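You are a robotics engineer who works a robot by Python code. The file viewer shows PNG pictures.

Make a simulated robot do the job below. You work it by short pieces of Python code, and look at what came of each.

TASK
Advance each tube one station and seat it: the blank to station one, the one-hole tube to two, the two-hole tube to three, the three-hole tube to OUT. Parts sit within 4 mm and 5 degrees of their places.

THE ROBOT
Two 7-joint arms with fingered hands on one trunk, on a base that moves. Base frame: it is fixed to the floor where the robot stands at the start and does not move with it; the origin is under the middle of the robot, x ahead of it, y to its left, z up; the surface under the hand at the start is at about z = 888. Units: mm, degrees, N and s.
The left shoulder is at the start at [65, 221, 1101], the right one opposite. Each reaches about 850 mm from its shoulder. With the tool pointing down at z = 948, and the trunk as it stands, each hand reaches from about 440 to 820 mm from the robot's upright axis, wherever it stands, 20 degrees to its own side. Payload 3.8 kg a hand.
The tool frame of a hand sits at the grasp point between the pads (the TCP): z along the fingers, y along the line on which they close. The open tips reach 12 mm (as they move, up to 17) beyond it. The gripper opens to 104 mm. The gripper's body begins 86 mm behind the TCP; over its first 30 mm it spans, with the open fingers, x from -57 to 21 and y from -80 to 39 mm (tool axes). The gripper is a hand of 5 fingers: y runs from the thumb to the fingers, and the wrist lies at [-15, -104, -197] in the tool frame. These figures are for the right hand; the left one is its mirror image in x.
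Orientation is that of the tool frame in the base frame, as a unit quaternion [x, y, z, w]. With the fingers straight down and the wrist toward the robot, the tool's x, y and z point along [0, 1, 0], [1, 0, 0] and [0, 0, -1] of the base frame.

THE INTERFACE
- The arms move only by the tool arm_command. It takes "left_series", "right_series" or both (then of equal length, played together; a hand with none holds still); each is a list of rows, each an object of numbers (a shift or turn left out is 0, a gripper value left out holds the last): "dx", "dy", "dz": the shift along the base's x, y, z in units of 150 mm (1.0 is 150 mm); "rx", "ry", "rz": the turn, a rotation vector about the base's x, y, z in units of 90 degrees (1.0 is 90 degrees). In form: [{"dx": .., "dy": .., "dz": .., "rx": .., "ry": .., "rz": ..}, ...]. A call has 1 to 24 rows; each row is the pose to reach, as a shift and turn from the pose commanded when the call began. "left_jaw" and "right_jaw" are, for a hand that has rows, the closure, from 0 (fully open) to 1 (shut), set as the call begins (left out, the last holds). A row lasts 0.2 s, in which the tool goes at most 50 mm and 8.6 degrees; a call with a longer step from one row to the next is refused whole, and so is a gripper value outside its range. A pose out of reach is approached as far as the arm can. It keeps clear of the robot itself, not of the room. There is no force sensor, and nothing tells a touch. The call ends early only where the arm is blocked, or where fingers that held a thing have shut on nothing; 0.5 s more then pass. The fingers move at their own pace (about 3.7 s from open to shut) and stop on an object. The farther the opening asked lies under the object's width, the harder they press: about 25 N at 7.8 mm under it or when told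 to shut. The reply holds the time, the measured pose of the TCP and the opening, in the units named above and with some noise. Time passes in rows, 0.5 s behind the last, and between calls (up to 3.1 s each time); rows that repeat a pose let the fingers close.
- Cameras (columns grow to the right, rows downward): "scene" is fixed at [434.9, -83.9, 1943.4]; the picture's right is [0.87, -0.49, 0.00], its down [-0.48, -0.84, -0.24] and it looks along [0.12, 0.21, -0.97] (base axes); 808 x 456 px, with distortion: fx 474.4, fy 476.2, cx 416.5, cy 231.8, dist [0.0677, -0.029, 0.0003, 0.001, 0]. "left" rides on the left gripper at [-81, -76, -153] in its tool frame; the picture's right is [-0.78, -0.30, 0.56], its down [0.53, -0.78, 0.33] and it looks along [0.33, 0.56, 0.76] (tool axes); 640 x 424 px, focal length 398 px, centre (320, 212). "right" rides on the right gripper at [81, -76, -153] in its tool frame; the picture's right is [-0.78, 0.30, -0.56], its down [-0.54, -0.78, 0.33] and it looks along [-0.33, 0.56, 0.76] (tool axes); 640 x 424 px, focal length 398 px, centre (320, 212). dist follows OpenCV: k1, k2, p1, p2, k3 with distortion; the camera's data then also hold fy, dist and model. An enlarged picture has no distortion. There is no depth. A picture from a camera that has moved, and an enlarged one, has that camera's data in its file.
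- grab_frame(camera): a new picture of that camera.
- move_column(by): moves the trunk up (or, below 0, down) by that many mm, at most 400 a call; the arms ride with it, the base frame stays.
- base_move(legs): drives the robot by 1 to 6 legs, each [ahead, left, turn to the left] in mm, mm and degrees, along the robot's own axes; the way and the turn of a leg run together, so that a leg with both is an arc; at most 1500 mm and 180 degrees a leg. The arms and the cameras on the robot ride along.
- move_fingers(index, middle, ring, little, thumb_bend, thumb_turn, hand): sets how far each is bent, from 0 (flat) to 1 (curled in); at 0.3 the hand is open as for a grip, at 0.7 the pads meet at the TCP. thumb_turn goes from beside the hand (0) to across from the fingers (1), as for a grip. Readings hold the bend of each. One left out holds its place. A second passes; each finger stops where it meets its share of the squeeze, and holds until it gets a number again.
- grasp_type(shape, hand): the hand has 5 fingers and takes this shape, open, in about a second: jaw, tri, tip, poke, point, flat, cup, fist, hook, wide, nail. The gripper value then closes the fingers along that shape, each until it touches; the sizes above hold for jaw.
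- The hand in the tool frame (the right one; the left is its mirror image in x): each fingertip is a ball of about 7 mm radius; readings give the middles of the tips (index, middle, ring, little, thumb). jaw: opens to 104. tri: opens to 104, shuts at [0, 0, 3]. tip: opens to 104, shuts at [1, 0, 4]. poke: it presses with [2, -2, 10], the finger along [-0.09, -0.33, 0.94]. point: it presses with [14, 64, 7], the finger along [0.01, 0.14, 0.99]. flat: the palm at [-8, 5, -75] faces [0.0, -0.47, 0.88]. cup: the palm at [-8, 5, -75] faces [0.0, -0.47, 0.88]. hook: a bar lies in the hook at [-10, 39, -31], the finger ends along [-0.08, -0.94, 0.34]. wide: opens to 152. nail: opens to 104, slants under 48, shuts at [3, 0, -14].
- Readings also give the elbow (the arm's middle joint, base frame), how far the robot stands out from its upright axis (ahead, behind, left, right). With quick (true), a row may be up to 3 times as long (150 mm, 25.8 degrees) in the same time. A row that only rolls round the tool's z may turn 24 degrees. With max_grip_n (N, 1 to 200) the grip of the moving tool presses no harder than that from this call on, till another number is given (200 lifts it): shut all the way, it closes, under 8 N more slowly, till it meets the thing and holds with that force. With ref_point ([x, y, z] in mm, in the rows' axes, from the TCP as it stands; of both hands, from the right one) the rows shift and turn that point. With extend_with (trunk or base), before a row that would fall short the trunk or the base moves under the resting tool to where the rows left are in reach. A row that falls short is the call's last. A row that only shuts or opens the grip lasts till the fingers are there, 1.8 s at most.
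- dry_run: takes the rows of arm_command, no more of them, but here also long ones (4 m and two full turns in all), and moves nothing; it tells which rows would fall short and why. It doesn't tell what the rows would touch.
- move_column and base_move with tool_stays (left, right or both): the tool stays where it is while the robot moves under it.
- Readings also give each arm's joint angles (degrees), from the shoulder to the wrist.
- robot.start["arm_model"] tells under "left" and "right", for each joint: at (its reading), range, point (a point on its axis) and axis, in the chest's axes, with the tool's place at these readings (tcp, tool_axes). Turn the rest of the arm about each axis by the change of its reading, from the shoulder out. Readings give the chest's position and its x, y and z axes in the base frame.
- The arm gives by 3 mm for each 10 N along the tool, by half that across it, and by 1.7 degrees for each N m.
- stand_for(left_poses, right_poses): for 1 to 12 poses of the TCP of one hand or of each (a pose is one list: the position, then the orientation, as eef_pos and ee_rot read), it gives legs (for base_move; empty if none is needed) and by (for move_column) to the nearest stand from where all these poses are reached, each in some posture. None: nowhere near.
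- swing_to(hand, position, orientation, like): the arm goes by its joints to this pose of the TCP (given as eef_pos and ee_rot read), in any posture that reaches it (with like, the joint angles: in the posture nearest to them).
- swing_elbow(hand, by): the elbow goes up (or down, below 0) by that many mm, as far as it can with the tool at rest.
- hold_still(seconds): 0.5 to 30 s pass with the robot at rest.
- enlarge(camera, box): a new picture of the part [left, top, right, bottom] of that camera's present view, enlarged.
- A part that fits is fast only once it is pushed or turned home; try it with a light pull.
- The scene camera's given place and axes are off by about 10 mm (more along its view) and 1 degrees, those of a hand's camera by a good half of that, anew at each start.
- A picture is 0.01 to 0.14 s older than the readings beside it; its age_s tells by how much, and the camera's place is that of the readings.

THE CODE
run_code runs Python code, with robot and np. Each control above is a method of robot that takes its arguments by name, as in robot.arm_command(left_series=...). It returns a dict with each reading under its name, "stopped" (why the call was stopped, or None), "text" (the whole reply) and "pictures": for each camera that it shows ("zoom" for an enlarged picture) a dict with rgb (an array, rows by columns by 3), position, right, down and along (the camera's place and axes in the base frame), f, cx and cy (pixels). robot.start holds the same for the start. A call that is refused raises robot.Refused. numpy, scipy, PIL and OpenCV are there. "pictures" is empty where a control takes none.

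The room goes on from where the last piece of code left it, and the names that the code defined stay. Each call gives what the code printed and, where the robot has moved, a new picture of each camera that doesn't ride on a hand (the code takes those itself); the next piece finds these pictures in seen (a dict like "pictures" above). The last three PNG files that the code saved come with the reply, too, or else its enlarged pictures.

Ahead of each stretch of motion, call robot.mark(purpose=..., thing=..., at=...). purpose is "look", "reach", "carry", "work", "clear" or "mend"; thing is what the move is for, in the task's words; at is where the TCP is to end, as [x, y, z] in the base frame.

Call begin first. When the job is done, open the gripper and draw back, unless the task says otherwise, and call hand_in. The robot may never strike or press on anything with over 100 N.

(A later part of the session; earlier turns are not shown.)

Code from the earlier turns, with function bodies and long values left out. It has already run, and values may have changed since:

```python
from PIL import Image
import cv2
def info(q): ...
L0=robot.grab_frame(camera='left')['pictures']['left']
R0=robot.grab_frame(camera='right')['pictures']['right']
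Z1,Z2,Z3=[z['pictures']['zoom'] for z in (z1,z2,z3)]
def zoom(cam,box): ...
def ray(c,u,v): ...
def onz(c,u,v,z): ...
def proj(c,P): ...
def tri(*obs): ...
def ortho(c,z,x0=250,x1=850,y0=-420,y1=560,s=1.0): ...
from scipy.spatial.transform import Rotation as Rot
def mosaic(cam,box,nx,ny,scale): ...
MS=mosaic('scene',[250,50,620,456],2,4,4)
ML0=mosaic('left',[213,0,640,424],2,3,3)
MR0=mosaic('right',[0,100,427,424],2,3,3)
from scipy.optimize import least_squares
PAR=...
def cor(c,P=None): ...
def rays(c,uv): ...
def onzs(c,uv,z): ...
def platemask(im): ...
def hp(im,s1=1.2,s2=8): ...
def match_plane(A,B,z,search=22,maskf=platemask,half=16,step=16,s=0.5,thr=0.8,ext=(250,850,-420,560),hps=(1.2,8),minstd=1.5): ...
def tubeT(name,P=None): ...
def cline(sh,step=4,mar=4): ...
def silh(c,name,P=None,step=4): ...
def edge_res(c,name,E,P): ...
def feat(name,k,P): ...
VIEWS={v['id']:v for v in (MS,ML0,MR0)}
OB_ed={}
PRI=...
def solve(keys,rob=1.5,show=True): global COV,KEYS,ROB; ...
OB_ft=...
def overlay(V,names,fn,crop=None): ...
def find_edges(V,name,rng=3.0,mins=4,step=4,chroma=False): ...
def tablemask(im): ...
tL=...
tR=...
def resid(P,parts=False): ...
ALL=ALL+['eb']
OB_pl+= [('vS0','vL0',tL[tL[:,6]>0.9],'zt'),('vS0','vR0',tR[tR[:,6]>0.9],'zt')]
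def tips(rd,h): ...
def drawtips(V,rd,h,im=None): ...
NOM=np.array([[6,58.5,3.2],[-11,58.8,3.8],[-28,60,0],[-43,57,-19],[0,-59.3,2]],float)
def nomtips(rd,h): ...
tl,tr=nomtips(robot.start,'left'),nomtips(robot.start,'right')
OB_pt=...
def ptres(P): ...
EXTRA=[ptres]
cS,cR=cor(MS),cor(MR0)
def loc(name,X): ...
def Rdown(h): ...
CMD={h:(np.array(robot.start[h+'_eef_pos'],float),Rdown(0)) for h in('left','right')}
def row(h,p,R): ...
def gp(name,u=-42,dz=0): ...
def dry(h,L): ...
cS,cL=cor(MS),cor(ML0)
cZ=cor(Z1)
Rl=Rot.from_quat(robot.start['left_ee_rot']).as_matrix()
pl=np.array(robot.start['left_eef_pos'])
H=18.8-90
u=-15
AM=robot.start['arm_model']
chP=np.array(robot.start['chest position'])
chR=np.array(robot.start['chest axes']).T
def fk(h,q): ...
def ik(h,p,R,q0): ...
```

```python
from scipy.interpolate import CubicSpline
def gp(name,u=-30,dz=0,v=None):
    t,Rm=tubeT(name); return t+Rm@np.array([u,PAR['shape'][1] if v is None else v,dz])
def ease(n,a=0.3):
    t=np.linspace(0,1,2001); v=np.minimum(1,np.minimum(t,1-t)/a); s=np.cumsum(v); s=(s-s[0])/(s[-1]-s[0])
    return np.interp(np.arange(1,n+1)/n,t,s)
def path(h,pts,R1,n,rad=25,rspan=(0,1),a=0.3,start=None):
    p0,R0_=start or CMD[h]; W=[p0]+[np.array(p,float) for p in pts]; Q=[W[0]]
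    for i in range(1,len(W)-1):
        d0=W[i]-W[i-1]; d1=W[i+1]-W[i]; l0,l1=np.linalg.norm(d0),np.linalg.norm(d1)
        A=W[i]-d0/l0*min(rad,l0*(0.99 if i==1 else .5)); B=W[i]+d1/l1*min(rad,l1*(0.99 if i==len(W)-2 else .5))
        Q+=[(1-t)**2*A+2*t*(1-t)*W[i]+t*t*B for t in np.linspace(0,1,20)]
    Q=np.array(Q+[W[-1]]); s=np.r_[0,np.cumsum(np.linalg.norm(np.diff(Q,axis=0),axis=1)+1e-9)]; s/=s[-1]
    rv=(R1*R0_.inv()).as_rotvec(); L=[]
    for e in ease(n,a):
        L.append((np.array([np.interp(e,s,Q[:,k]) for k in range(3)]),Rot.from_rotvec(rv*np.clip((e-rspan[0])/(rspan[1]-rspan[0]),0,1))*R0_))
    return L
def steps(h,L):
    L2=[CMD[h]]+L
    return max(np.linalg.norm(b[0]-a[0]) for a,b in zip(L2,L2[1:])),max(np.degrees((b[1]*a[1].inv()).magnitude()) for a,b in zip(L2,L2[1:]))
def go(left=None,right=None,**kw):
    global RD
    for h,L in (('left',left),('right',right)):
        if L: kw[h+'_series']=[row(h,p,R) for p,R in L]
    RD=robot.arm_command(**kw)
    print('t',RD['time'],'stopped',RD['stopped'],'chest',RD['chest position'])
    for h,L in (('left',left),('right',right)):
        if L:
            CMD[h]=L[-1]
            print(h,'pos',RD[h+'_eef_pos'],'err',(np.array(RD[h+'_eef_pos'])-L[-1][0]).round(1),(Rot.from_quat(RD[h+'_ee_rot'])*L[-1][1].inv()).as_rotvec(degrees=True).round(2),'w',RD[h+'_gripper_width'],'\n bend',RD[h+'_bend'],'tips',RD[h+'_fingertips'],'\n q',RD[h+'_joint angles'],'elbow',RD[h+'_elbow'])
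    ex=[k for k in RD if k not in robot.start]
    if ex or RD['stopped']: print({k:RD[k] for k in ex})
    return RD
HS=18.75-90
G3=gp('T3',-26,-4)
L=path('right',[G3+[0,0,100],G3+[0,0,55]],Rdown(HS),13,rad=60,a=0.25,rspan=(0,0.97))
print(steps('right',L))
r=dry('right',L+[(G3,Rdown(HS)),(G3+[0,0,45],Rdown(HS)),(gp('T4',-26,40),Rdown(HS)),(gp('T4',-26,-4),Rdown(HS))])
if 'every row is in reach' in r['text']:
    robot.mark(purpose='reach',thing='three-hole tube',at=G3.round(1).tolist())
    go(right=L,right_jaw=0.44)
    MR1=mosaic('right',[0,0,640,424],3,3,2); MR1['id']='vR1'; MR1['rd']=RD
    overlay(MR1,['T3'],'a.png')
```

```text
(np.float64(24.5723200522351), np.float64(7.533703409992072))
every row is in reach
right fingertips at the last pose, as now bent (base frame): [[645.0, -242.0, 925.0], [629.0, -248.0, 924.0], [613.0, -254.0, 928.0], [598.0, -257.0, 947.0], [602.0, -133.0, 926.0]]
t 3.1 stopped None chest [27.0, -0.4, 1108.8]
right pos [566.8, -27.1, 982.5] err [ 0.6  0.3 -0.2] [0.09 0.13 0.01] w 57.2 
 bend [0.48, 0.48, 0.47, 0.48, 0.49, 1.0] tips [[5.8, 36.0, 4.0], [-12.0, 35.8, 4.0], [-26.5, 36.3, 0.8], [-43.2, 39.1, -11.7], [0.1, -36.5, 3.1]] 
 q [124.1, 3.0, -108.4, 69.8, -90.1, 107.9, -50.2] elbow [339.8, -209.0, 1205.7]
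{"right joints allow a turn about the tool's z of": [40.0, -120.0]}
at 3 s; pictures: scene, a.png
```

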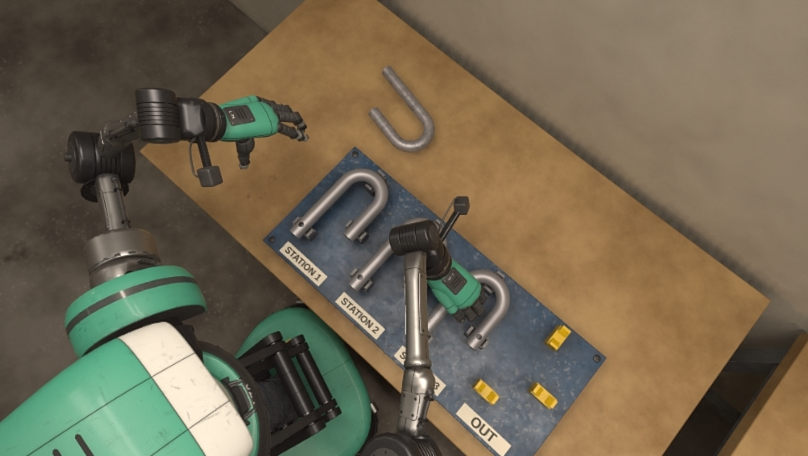

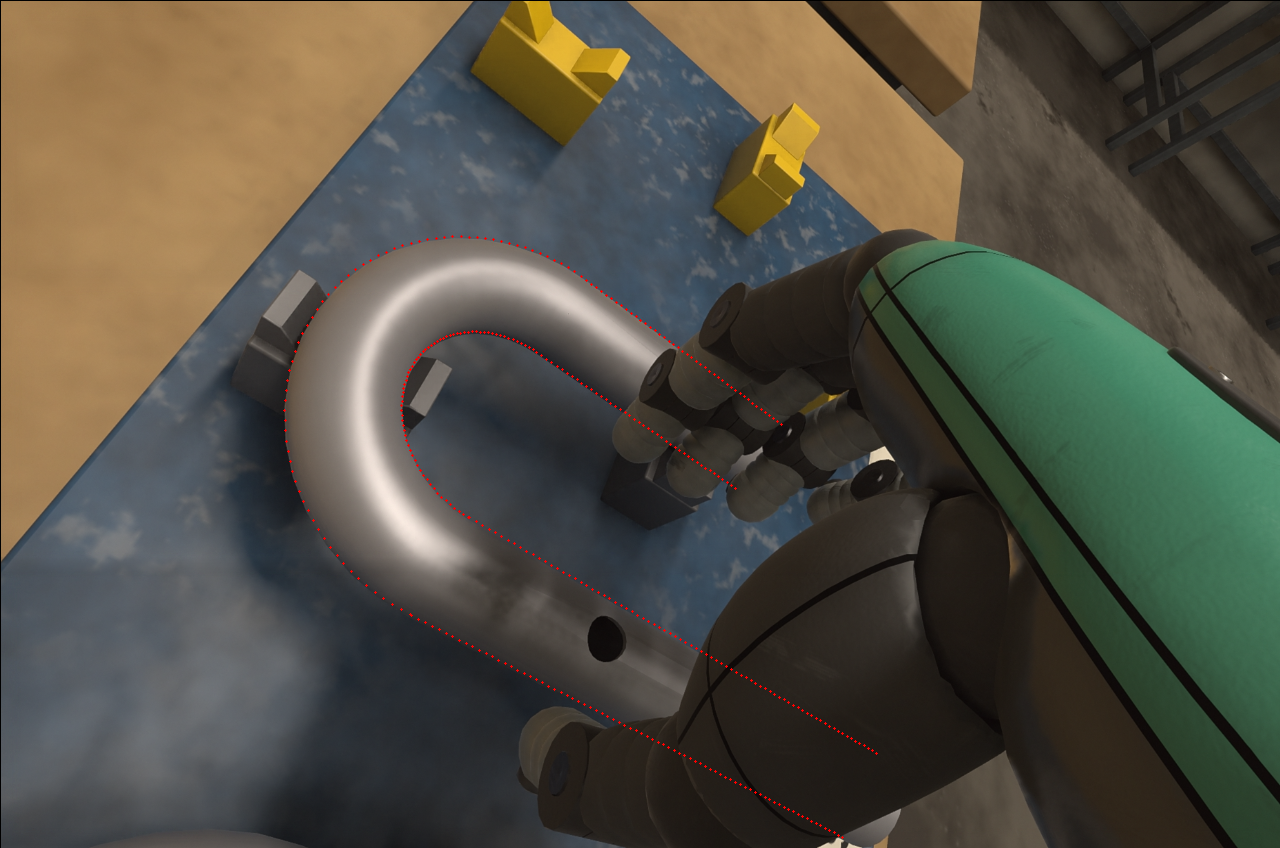

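```python
VIEWS['vR1']=MR1
E=find_edges(MR1,'T3',1.5,mins=2); OB_ed['vR1','T3']=E[E[:,0]<600]
OB_ft.append(('vR1','T3','h2',(607,639)))
m=match_plane(MS,MR1,PAR['zp'][0],search=4,half=10,step=14); print(len(m),np.percentile(m[:,4:],[10,50,90],axis=0).round(2).T)
OB_pl.append(('vS0','vR1',m,'zp'))
t_=tips(RD,'right'); OB_pt+=[('vR1',t_[0],(640,434),1.2),('vR1',t_[1],(694,470),1.2),('vR1',t_[2],(752,495),1.2),('vR1',t_[4],(558,746),1.5)]
for k in ('vR0','vL0','vR1'): PAR[k]=np.zeros(6); PRI[k]=(np.zeros(6),np.array([.4,.4,.4,.08,.08,.08]))
ALL+=['vR0','vL0','vR1']
solve(ALL)
MS1=mosaic('scene',[440,300,620,440],1,2,4); MS1['id']='vS1'
def ortho_loc(V,name,z,u0=-180,u1=90,v0=-90,v1=90,s=0.25):
    t,Rm=tubeT(name); c=cor(V); Vv,Uu=np.meshgrid(np.arange(v1,v0,-s),np.arange(u1,u0,-s))
    P=np.stack([Uu.ravel(),Vv.ravel(),np.full(Uu.size,z)],1)@Rm.T+t
    uv=proj(c,P).reshape(Uu.shape+(2,)).astype(np.float32)
    im=cv2.remap(V['rgb'],uv[...,0],uv[...,1],cv2.INTER_LINEAR)
    for u,v in [(-135.3,66),(-135.3,24),(-65.2,-24),(-65.2,-66),(24,0),(66,0)]:
        cv2.drawMarker(im,(int((v1-v)/s),int((u1-u)/s)),(255,0,0),cv2.MARKER_CROSS,16,1)
    return im
PAR['T4']=PAR['T3']+(PAR['T3']-PAR['T1'])/2; PAR['T4'][2]=np.mean([PAR[k][2] for k in('T1','T2','T3')])
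Image.fromarray(np.hstack([ortho_loc(V,'T4',-3,s=1/3) for V in (MS1,MR0,MR1)])).save('a.png')
print(PAR['T4'],gp('T3',-26,-4),G3)
```

```text
29 [[ 0.51  0.69  0.76]
 [-0.22  0.05  0.24]
 [ 0.83  0.96  0.98]]
scene [-4.3   5.47 19.9  -0.22  0.44  0.24] +- [1.24 1.13 1.06 0.06 0.07 0.09]
left [ 3.44  2.42 -5.99 -0.36 -0.27  0.07] +- [0.69 0.63 0.82 0.1  0.1  0.1 ]
right [ 3.16  1.11 13.25 -0.13  0.2   0.32] +- [0.51 0.44 0.57 0.09 0.07 0.09]
zp [887.64] +- [0.82]
zs [931.84] +- [0.75]
zt [859.36] +- [0.94]
shape [ 13.94  45.09 160.34  90.12] +- [0.03 0.07 0.46 0.48]
hole [25.02 24.92 45.12] +- [0.44 0.55 0.27]
T1 [495.45 261.17  18.76] +- [0.52 0.44 0.1 ]
T2 [550.26  99.93  18.86] +- [0.4  0.36 0.11]
T3 [605.07 -61.42  18.7 ] +- [0.4  0.43 0.1 ]
B [679.98 366.83 -83.25] +- [0.79 0.55 0.11]
eb [-0.36  0.01] +- [0.04 0.05]
vR0 [-0.04  0.07 -0.11 -0.01  0.01  0.04] +- [0.36 0.35 0.35 0.06 0.07 0.06]
vL0 [ 0.03  0.02 -0.01 -0.02 -0.01  0.  ] +- [0.4  0.4  0.4  0.08 0.08 0.08]
vR1 [ 0.07 -0.06  0.13 -0.    0.   -0.02] +- [0.36 0.35 0.35 0.06 0.07 0.06]
[ 659.88347289 -222.71545867   18.77284558] [565.98789222 -27.03899413 927.83969227] [566.23558641 -27.39397252 927.73108732]
at 3 s; pictures: a.png
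```

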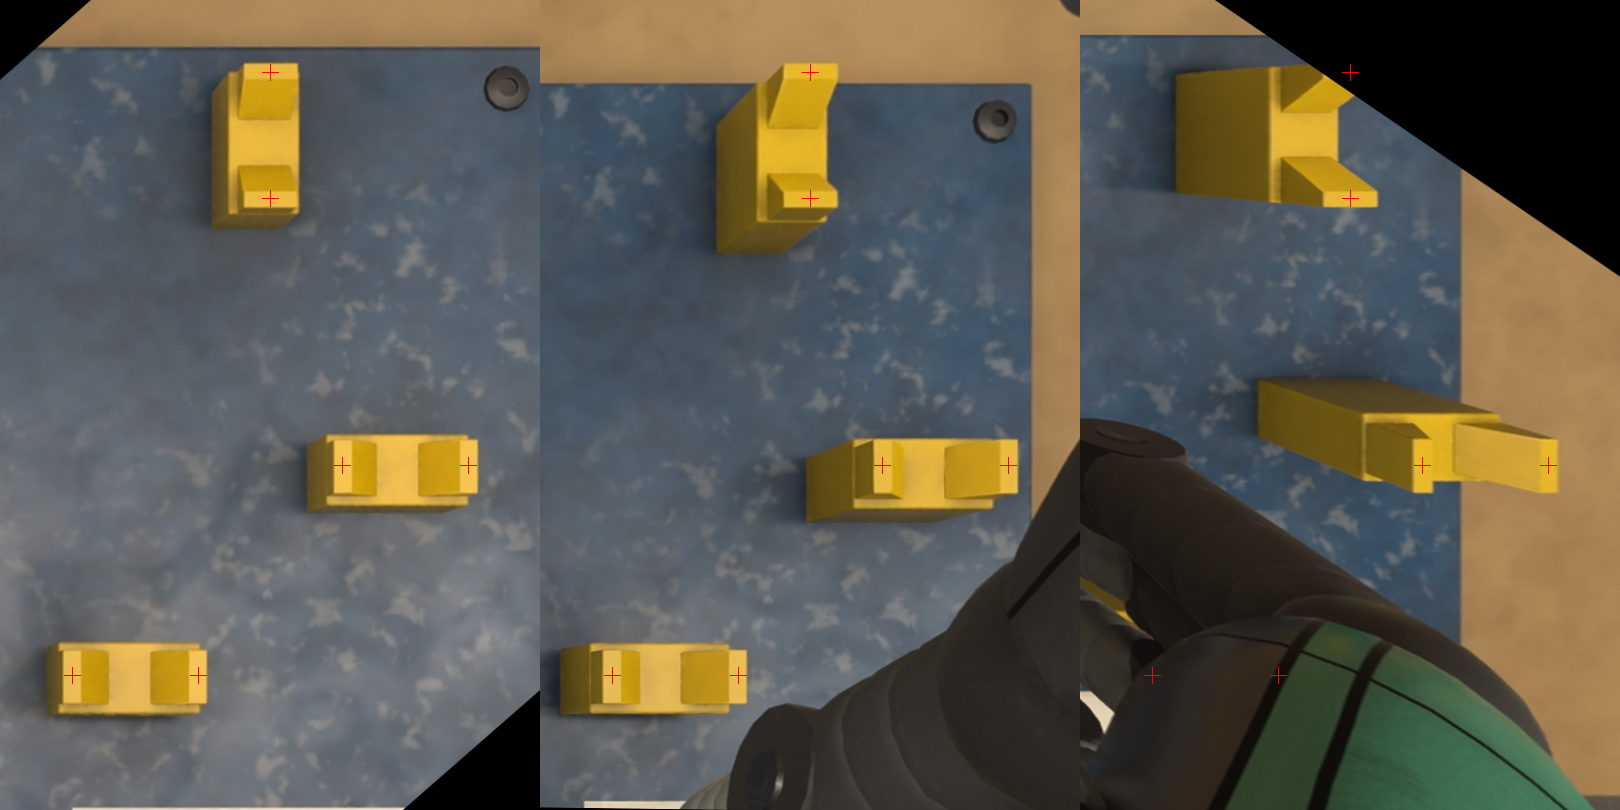

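```python
G3=gp('T3',-26,-1)
robot.mark(purpose='reach',thing='three-hole tube',at=G3.round(1).tolist())
go(right=path('right',[G3],Rdown(HS),5))
go(right=[CMD['right']],right_jaw=1.0)
MR2=mosaic('right',[0,0,640,424],2,2,2); MR2['id']='vR2'; MR2['rd']=RD
overlay(MR2,['T3'],'a.png')
```

```text
t 4.6 stopped None chest [27.2, -0.4, 1108.8]
right pos [566.8, -26.0, 930.6] err [ 0.8  1.  -0.2] [ 0.13 -0.09  0.01] w 57.2 
 bend [0.48, 0.48, 0.47, 0.48, 0.49, 1.0] tips [[5.8, 36.0, 4.0], [-12.0, 35.8, 4.0], [-26.5, 36.3, 0.8], [-43.2, 39.1, -11.7], [0.1, -36.5, 3.1]] 
 q [119.6, 3.0, -110.7, 71.8, -92.3, 104.2, -46.5] elbow [347.9, -207.6, 1181.2]
{"right joints allow a turn about the tool's z of": [50.0, -120.0]}
t 6.8 stopped None chest [27.5, -0.6, 1108.7]
right pos [567.0, -26.8, 930.6] err [ 1.   0.2 -0.2] [-0.04  0.23  0.48] w 19.1 
 bend [0.63, 0.63, 0.62, 0.67, 0.6, 1.0] tips [[6.3, 16.1, 3.5], [-11.9, 16.9, 4.4], [-26.8, 17.3, -0.1], [-43.3, 14.5, -12.6], [0.1, -19.0, 3.1]] 
 q [119.7, 3.0, -110.7, 71.9, -92.4, 104.1, -46.8] elbow [347.9, -207.6, 1181.2]
{"right joints allow a turn about the tool's z of": [50.0, -120.0]}
at 7 s; pictures: scene, a.png
```

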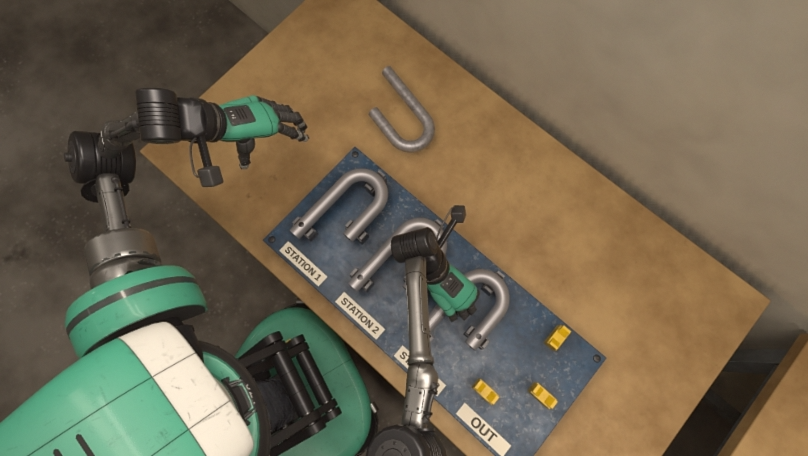

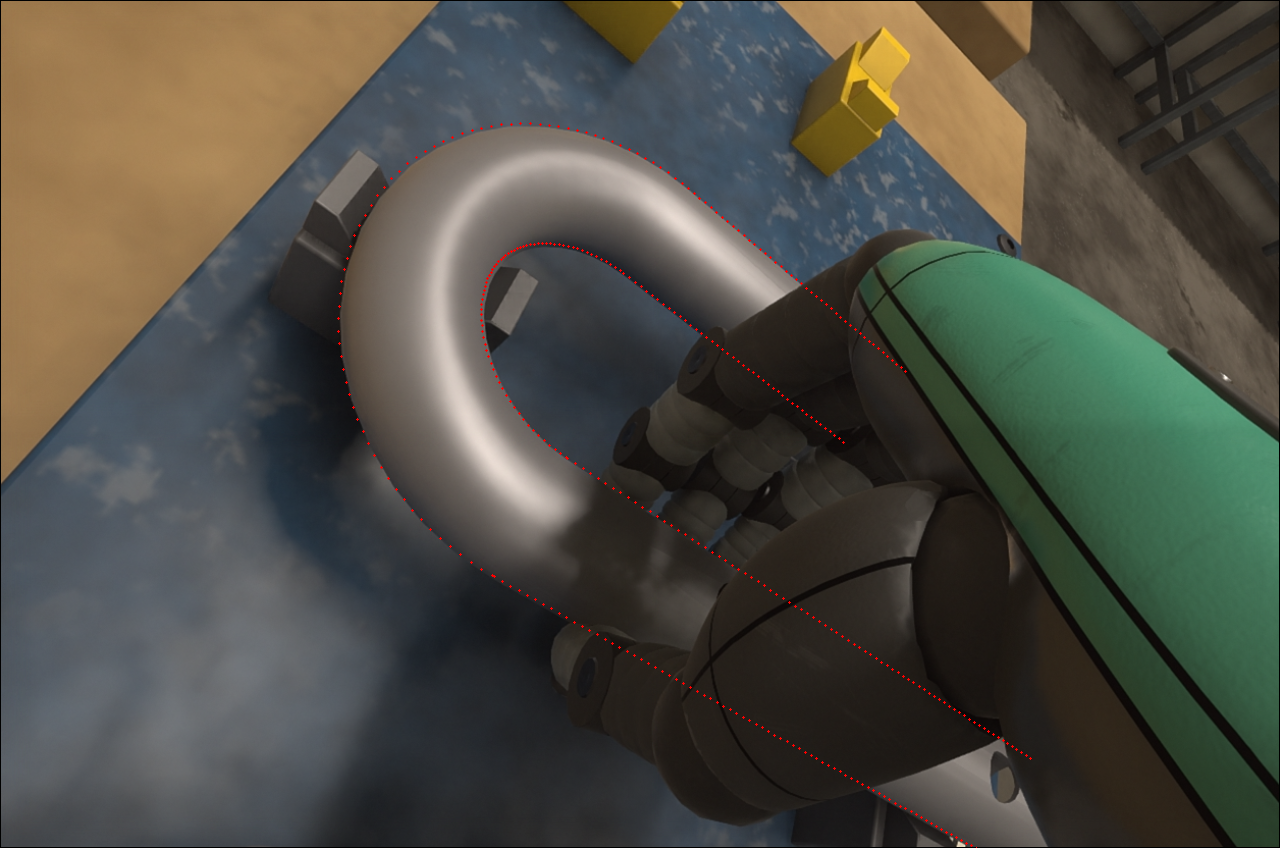

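```python
G4=gp('T4',-26,-1)
robot.mark(purpose='carry',thing='three-hole tube',at=G4.round(1).tolist())
go(right=path('right',[G3+[0,0,32]],Rdown(HS),5,a=0.45))
MR3=mosaic('right',[0,0,640,424],2,2,2); MR3['id']='vR3'; MR3['rd']=RD
MS3=mosaic('scene',[400,250,580,420],1,2,4); MS3['id']='vS3'
def pose6(name):
    t,Rm=tubeT(name); return np.r_[t,Rot.from_matrix(Rm).as_euler('ZYX',degrees=True)]
PAR['H']=pose6('T3')+[0,0,32,0,0,0]
overlay(MR3,['H'],'a.png');overlay(MS3,['H'],'b.png')
```

```text
t 8.0 stopped None chest [27.6, -0.3, 1108.7]
right pos [565.9, -27.5, 962.5] err [-0.1 -0.5 -0.3] [0.23 0.04 0.01] w 18.3 
 bend [0.62, 0.63, 0.63, 0.69, 0.6, 1.0] tips [[4.6, 16.9, 3.8], [-11.0, 16.5, 4.0], [-27.2, 16.0, 0.3], [-41.2, 12.8, -12.7], [2.5, -17.6, 2.0]] 
 q [122.4, 3.4, -108.9, 71.2, -91.0, 106.5, -48.6] elbow [341.3, -210.4, 1197.1]
{"right joints allow a turn about the tool's z of": [40.0, -120.0]}
at 8 s; pictures: scene, a.png, b.png
```

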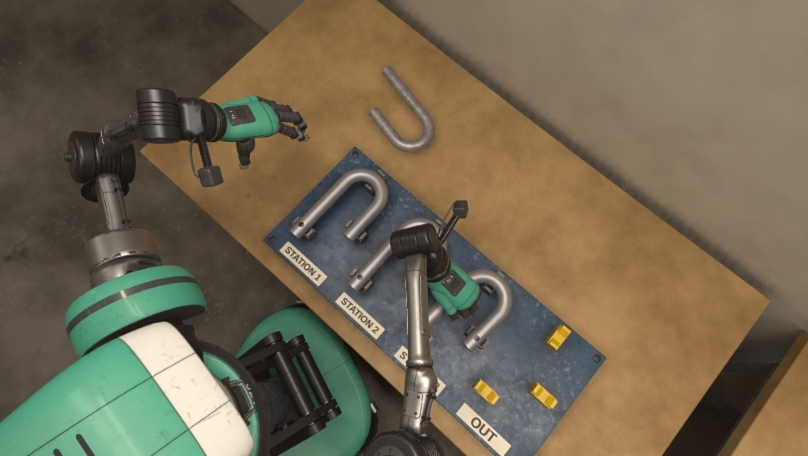

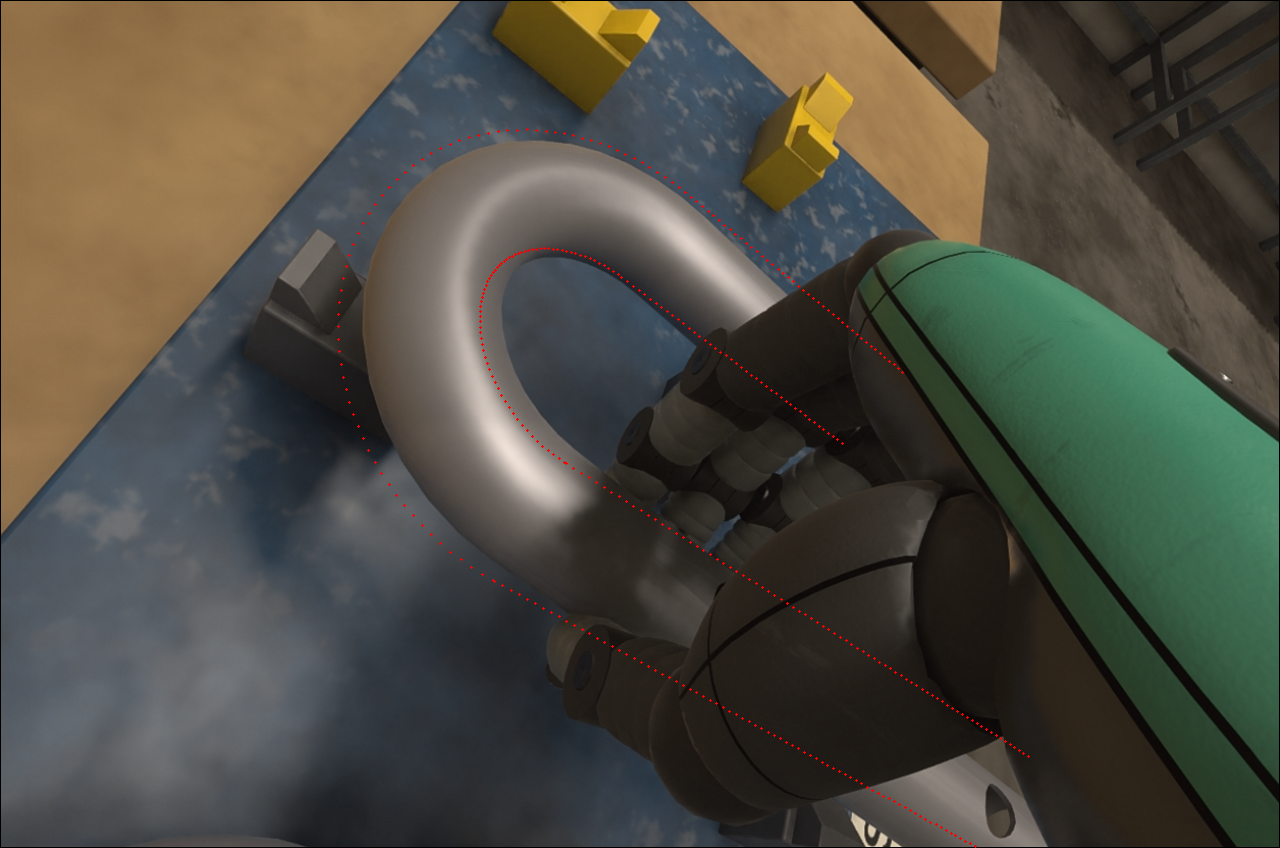

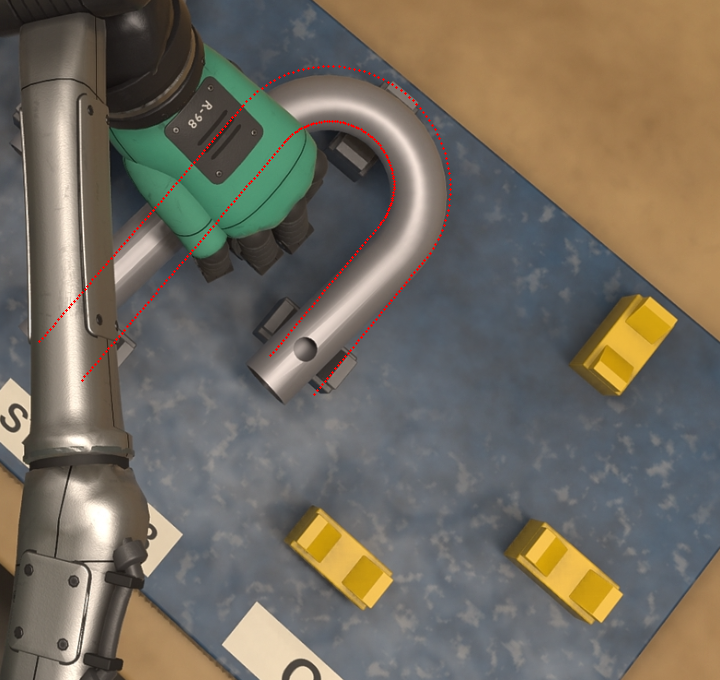

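```python
def fit6(name,views,feats=(),rngs=(6,4,2,1.2),chroma=False,show=True):
    # views: list of (V, keep(E)->mask)
    for it,rng in enumerate(rngs):
        Es=[]
        for V,keep in views:
            E=find_edges(V,name,rng,mins=1.5,step=2.5,chroma=chroma); E=E[keep(E)] if keep else E; Es.append((cor(V),E)); V['E']=E
        def f(x,raw=False):
            P=dict(PAR); P[name]=x; r=[edge_res(c,name,E,P) for c,E in Es if len(E)]
            if raw: return r
            for V,k,uv in feats:
                c=cor(V); X=feat(name,k,P); e=(proj(c,X)[0]-uv)*np.linalg.norm(X-c['position'])/c['f']; r+= [e]*6
            return np.concatenate(r)
        s=least_squares(f,PAR[name],loss='cauchy' if it else 'soft_l1',f_scale=max(0.3,rng/5)); PAR[name]=s.x
    if show: print(name,PAR[name].round(2),'med res',[(len(r),np.median(abs(r)).round(2)) for r in f(s.x,True)],'sd',(0.4*np.sqrt(np.diag(np.linalg.pinv(s.jac.T@s.jac)))).round(2))
def ov(V,name,fn=None):
    im=V['rgb'].copy(); c=cor(V)
    for p in proj(c,silh(c,name,step=2)[0]):
        if abs(p).max()<1e4: cv2.circle(im,(int(round(p[0])),int(round(p[1]))),1,(255,0,0),-1)
    for e in V.get('E',[]): cv2.circle(im,(int(round(e[0])),int(round(e[1]))),1,(0,255,0),-1)
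    for k in('h0','h1','h2','eL','eS'):
        p=proj(c,feat(name,k,PAR))[0]
        if abs(p).max()<1e4: cv2.drawMarker(im,(int(round(p[0])),int(round(p[1]))),(0,255,255),cv2.MARKER_CROSS,8,1)
    if fn: Image.fromarray(im).save(fn)
    return im
kR=lambda E:((E[:,0]<545)|((E[:,1]<300)&(E[:,0]<760))|((E[:,0]<590)&(E[:,1]<500)))
fit6('H',[(MR3,kR),(MS3,lambda E:(E[:,3]<20)|((E[:,2]<-80)&(E[:,2]>-110)))],[(MS3,'h1',(305.5,349)),(MR3,'h0',(1000,811))])
print(pose6('T3'))
ov(MR3,'H','a.png');ov(MS3,'H','b.png');
```

```text
H [601.89 -64.29 963.61  13.36  -0.6    3.91] med res [(131, np.float64(0.09)), (164, np.float64(0.23))] sd [0.08 0.09 0.11 0.08 0.1  0.12]
[605.07149945 -61.41944344 931.83969227  18.69691993   0.           0.        ]
at 8 s; pictures: a.png, b.png
```

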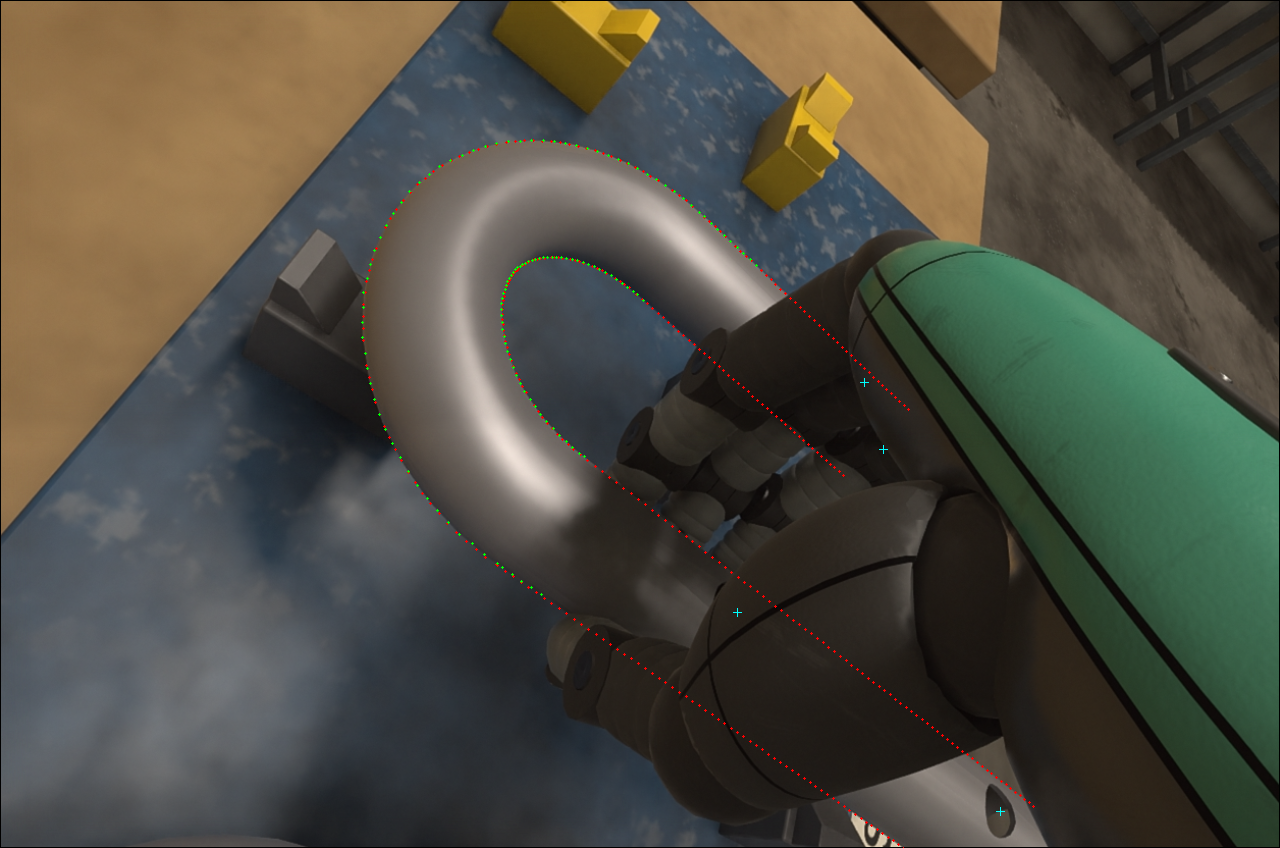

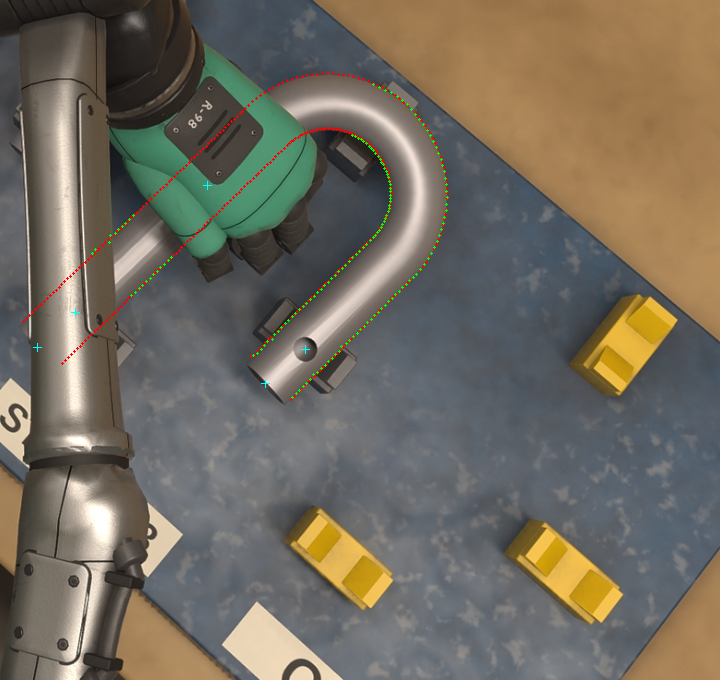

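```python
def target(h,cur,dst,dz):
    t,Rm=tubeT(cur); t2,R2=tubeT(dst); D=Rot.from_matrix(R2@Rm.T); p,R=CMD[h]
    return t2+[0,0,dz]+D.apply(p-t), D*R
p,R=target('right','H','T4',15)
L=path('right',[CMD['right'][0]*0.8+0.2*(p+[0,0,17])+[0,0,5],p+[0,0,20],p],R,10,rad=25,rspan=(0,0.8),a=0.35)
print(p,steps('right',L))
robot.mark(purpose='carry',thing='three-hole tube',at=(p-[0,0,15]).round(1).tolist())
def carry(h,L,name='H',**kw):
    p0,R0_=CMD[h]; t,Rm=tubeT(name); go(**{h:L},**kw); p1,R1=CMD[h]; D=R1*R0_.inv()
    PAR[name]=np.r_[p1+D.apply(t-p0),(D*Rot.from_matrix(Rm)).as_euler('ZYX',degrees=True)]
carry('right',L)
MR4=mosaic('right',[0,0,640,424],2,2,2); MS4=mosaic('scene',[440,290,620,440],1,2,4)
print(PAR['H'].round(2),pose6('T4').round(2))
fit6('H',[(MR4,kR),(MS4,lambda E:(E[:,3]<0))],rngs=(4,2,1.2))
ov(MR4,'H','a.png');ov(MS4,'H','b.png');
```

```text
[ 620.66120461 -189.15018866  943.31116639] (np.float64(28.19330821102468), np.float64(1.286665844134317))
t 11.0 stopped None chest [27.6, -0.6, 1108.7]
right pos [619.9, -189.2, 944.3] err [-0.8 -0.   1. ] [-0.07  0.07 -0.25] w 16.9 
 bend [0.63, 0.63, 0.63, 0.68, 0.6, 1.0] tips [[7.0, 16.4, 4.6], [-11.0, 16.5, 4.0], [-28.2, 16.3, -0.2], [-41.2, 12.8, -12.7], [0.1, -18.8, 3.3]] 
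 q [123.5, 23.2, -116.9, 79.6, -102.5, 96.8, -63.4] elbow [328.7, -313.2, 1195.8]
{"right joints allow a turn about the tool's z of": [60.0, -90.0]}
[ 659.88 -222.72  946.84   18.77    0.      0.  ] [ 659.88 -222.72  931.84   18.77    0.      0.  ]
H [ 660.18 -220.55  948.25   21.86   -0.02   -0.93] med res [(135, np.float64(0.06)), (126, np.float64(0.15))] sd [0.07 0.12 0.17 0.14 0.25 0.14]
at 11 s; pictures: scene, a.png, b.png
```

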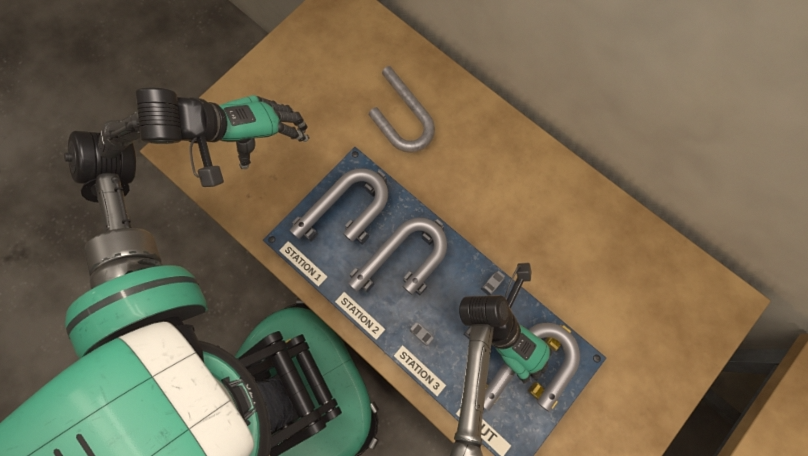

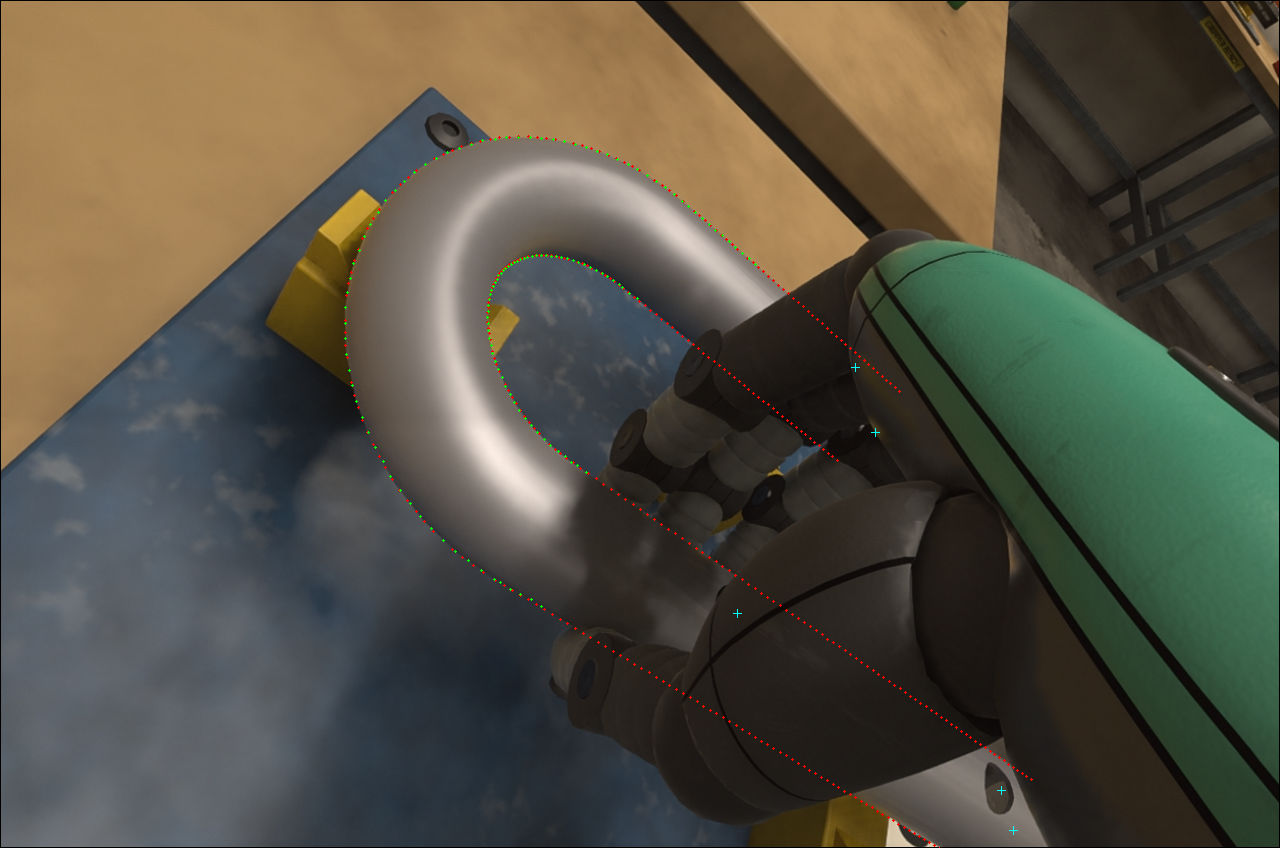

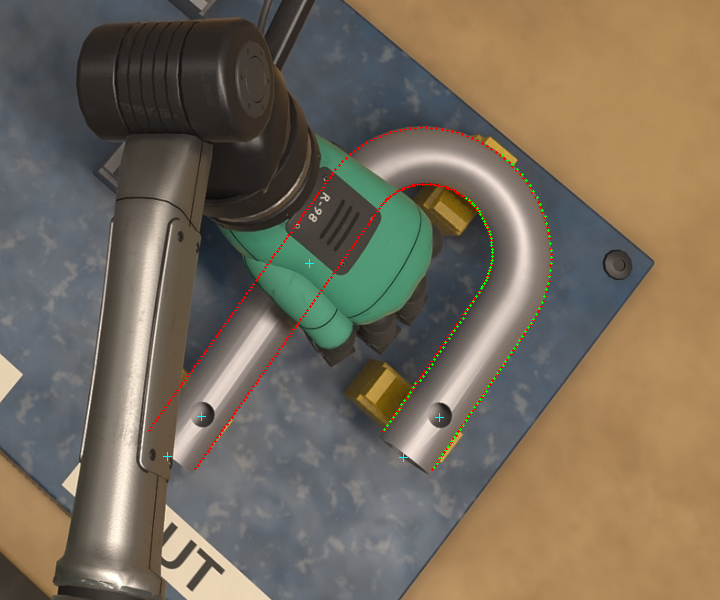

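```python
fit6('H',[(MR4,kR),(MS4,lambda E:(E[:,3]<0)|((E[:,2]<-80)&(E[:,2]>-125)))],[(MS4,'h1',(440,415)),(MS4,'h0',(203,414.5)),(MR4,'h0',(999,787))],rngs=(2,1.2))
p,R=target('right','H','T4',0)
print(p,CMD['right'][0])
L=path('right',[p+[0,0,9],p],R,5,rad=5,rspan=(0,0.55),a=0.45)
carry('right',L)
MR5=mosaic('right',[0,0,640,424],2,2,2); MS5=mosaic('scene',[440,290,620,440],1,2,4)
fit6('H',[(MR5,kR),(MS5,lambda E:(E[:,3]<0)|((E[:,2]<-80)&(E[:,2]>-125)))],rngs=(4,2,1.2))
print(pose6('T4').round(2))
ov(MR5,'H','a.png');ov(MS5,'H','b.png');
```

```text
H [ 660.24 -220.52  948.19   21.96   -0.22   -0.93] med res [(135, np.float64(0.09)), (162, np.float64(0.16))] sd [0.07 0.11 0.13 0.08 0.1  0.11]
[ 622.06808685 -189.12891511  927.77658523] [ 620.66120461 -189.15018866  943.31116639]
t 12.3 stopped None chest [27.1, -0.4, 1108.8]
right pos [621.8, -188.0, 930.4] err [-0.3  1.1  2.6] [-0.25 -0.08  0.01] w 17.1 
 bend [0.63, 0.63, 0.63, 0.68, 0.6, 1.0] tips [[7.0, 16.4, 4.6], [-11.0, 16.5, 4.0], [-28.2, 16.3, -0.2], [-41.2, 12.8, -12.7], [0.1, -18.8, 3.3]] 
 q [121.4, 22.0, -116.9, 77.0, -101.8, 96.9, -61.5] elbow [332.5, -303.6, 1188.7]
{"right joints allow a turn about the tool's z of": [50.0, -100.0]}
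H [ 660.71 -222.41  931.31   19.23    0.04   -1.86] med res [(137, np.float64(0.22)), (160, np.float64(0.11))] sd [0.11 0.11 0.2  0.1  0.37 0.16]
[ 659.88 -222.72  931.84   18.77    0.      0.  ]
at 12 s; pictures: scene, a.png, b.png
```

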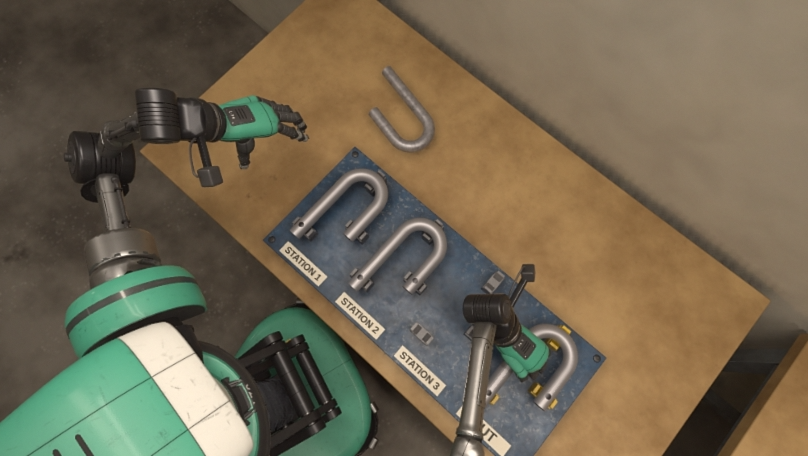

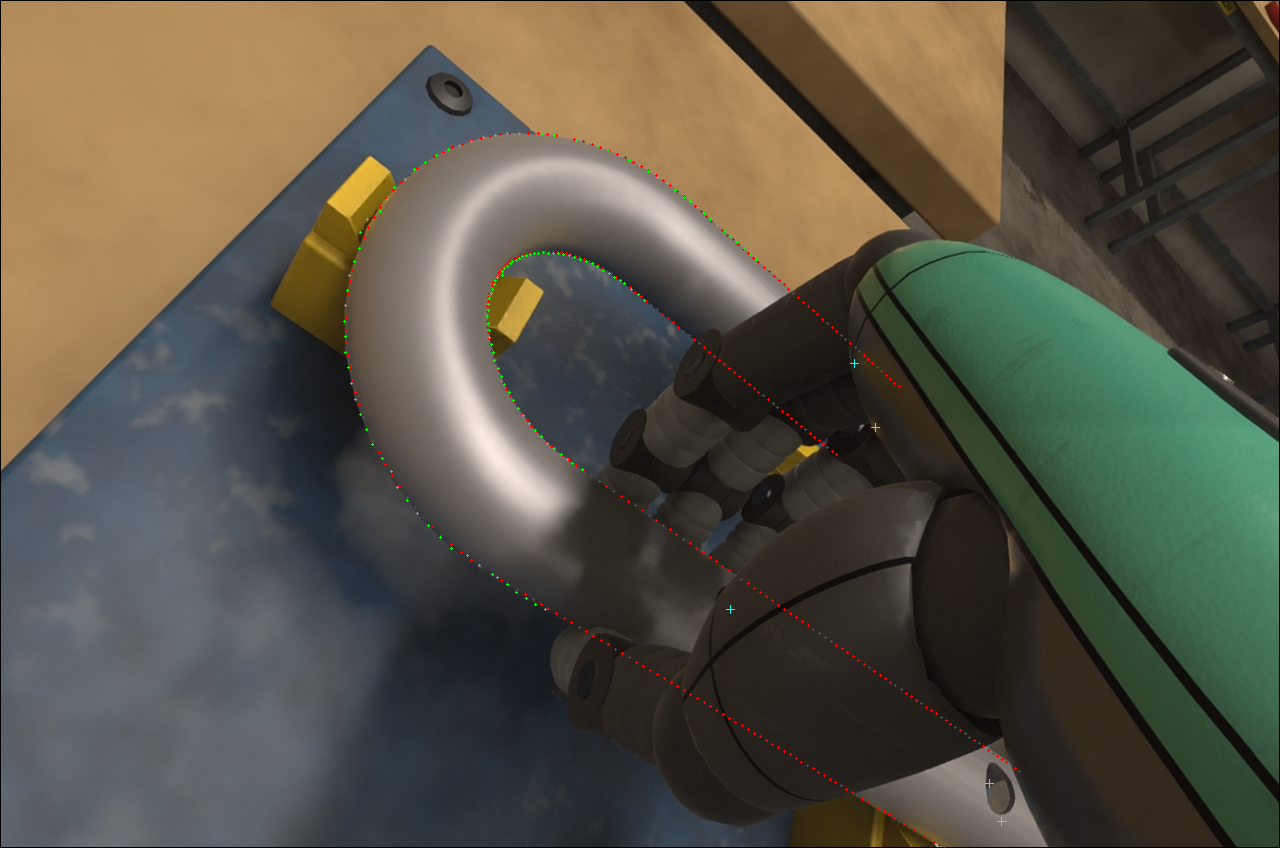

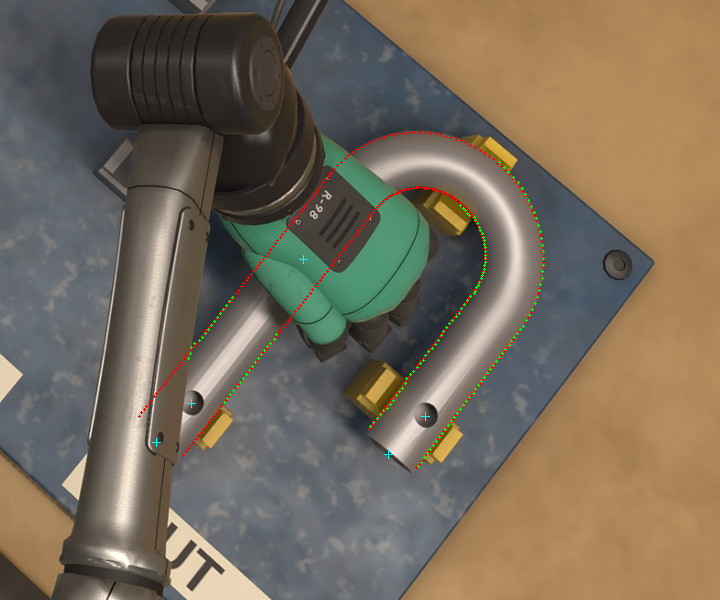

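```python
G2=gp('T2',-39,-1); H2=PAR['T2'][2]-90
PR=np.array([480.,-360,1080])
LR=path('right',[CMD['right'][0]+[0,0,100],PR],Rdown(-45),14,rad=60,rspan=(0.2,1),a=0.3)
LL=path('left',[G2+[0,0,110],G2+[0,0,50]],Rdown(H2),14,rad=55,rspan=(0,0.95),a=0.3)
print(steps('right',LR),steps('left',LL))
r=robot.dry_run(left_series=[row('left',*x) for x in LL],right_series=[row('right',*x) for x in LR]); print(r['text'])
r2=dry('left',[LL[-1],(G2,Rdown(H2)),(G2+[0,0,35],Rdown(H2)),(gp('T3',-39,35),Rdown(H2)),(gp('T3',-39,-3),Rdown(H2))])
if 'every row is in reach' in r['text']:
    robot.mark(purpose='clear',thing='three-hole tube',at=PR.tolist())
    go(right=[CMD['right']],right_jaw=0.46)
    robot.mark(purpose='reach',thing='two-hole tube',at=G2.round(1).tolist())
    if RD['right_gripper_width']>45:
        go(left=LL,right=LR,left_jaw=0.46)
        ML1=mosaic('left',[0,0,640,424],2,2,2); ML1['id']='vL1'; ML1['rd']=RD
        MS6=mosaic('scene',[400,260,620,440],2,2,4); MS6['id']='vS6'
        ov(ML1,'T2','a.png');ov(MS6,'T4','b.png');
```

```text
(np.float64(31.77372582976535), np.float64(3.0898769270124244)) (np.float64(30.9916296487794), np.float64(7.641197108812811))
every row is in reach
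left fingertips at the last pose, as now bent (base frame): [[512.0, 72.0, 979.0], [528.0, 77.0, 978.0], [544.0, 81.0, 982.0], [558.0, 89.0, 1001.0], [479.0, 185.0, 980.0]]
right fingertips at the last pose, as now bent (base frame): [[496.0, -366.0, 1076.0], [483.0, -379.0, 1076.0], [472.0, -392.0, 1080.0], [458.0, -398.0, 1093.0], [466.0, -347.0, 1077.0]]
every row is in reach
left fingertips at the last pose, as now bent (base frame): [[566.0, -89.0, 927.0], [583.0, -84.0, 926.0], [599.0, -80.0, 930.0], [612.0, -72.0, 949.0], [534.0, 24.0, 928.0]]
t 14.0 stopped None chest [27.2, -0.4, 1108.7]
right pos [621.4, -188.7, 927.6] err [-0.7  0.4 -0.2] [-0.23 -0.19  0.12] w 55.9 
 bend [0.48, 0.48, 0.48, 0.49, 0.49, 1.0] tips [[6.3, 35.0, 4.5], [-10.1, 35.5, 4.4], [-27.8, 35.8, 0.5], [-42.4, 38.2, -12.2], [0.4, -35.5, 2.4]] 
 q [121.3, 21.9, -117.0, 77.0, -101.9, 96.9, -61.5] elbow [331.4, -306.6, 1186.8]
{"right joints allow a turn about the tool's z of": [50.0, -100.0]}
t 17.7 stopped None chest [27.1, -0.5, 1109.0]
left pos [498.6, 131.4, 982.1] err [-0.2  1.4  1.3] [-0.02  0.11  0.01] w 56.0 
 bend [0.48, 0.48, 0.48, 0.48, 0.49, 1.0] tips [[-5.9, 35.1, 3.5], [11.3, 34.1, 4.3], [27.6, 36.3, 0.7], [43.3, 38.1, -11.9], [-0.4, -36.3, 2.9]] 
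 q [-33.5, 129.3, 47.4, 106.0, 138.0, -47.9, -39.6] elbow [222.9, 434.0, 1231.9]
right pos [480.6, -358.6, 1081.1] err [0.6 1.4 1.1] [ 0.04 -0.11 -0.23] w 56.1 
 bend [0.48, 0.48, 0.48, 0.48, 0.48, 1.0] tips [[6.3, 35.0, 4.5], [-10.1, 35.5, 4.4], [-27.8, 35.8, 0.5], [-42.4, 38.2, -12.2], [0.4, -35.5, 2.4]] 
 q [149.4, 72.5, -112.3, 115.6, -104.8, 101.5, -100.4] elbow [150.0, -491.6, 1178.6]
{"left joints allow a turn about the tool's z of": [70.0, -40.0], "right joints allow a turn about the tool's z of": [80.0, -60.0]}
at 18 s; pictures: scene, a.png, b.png
```

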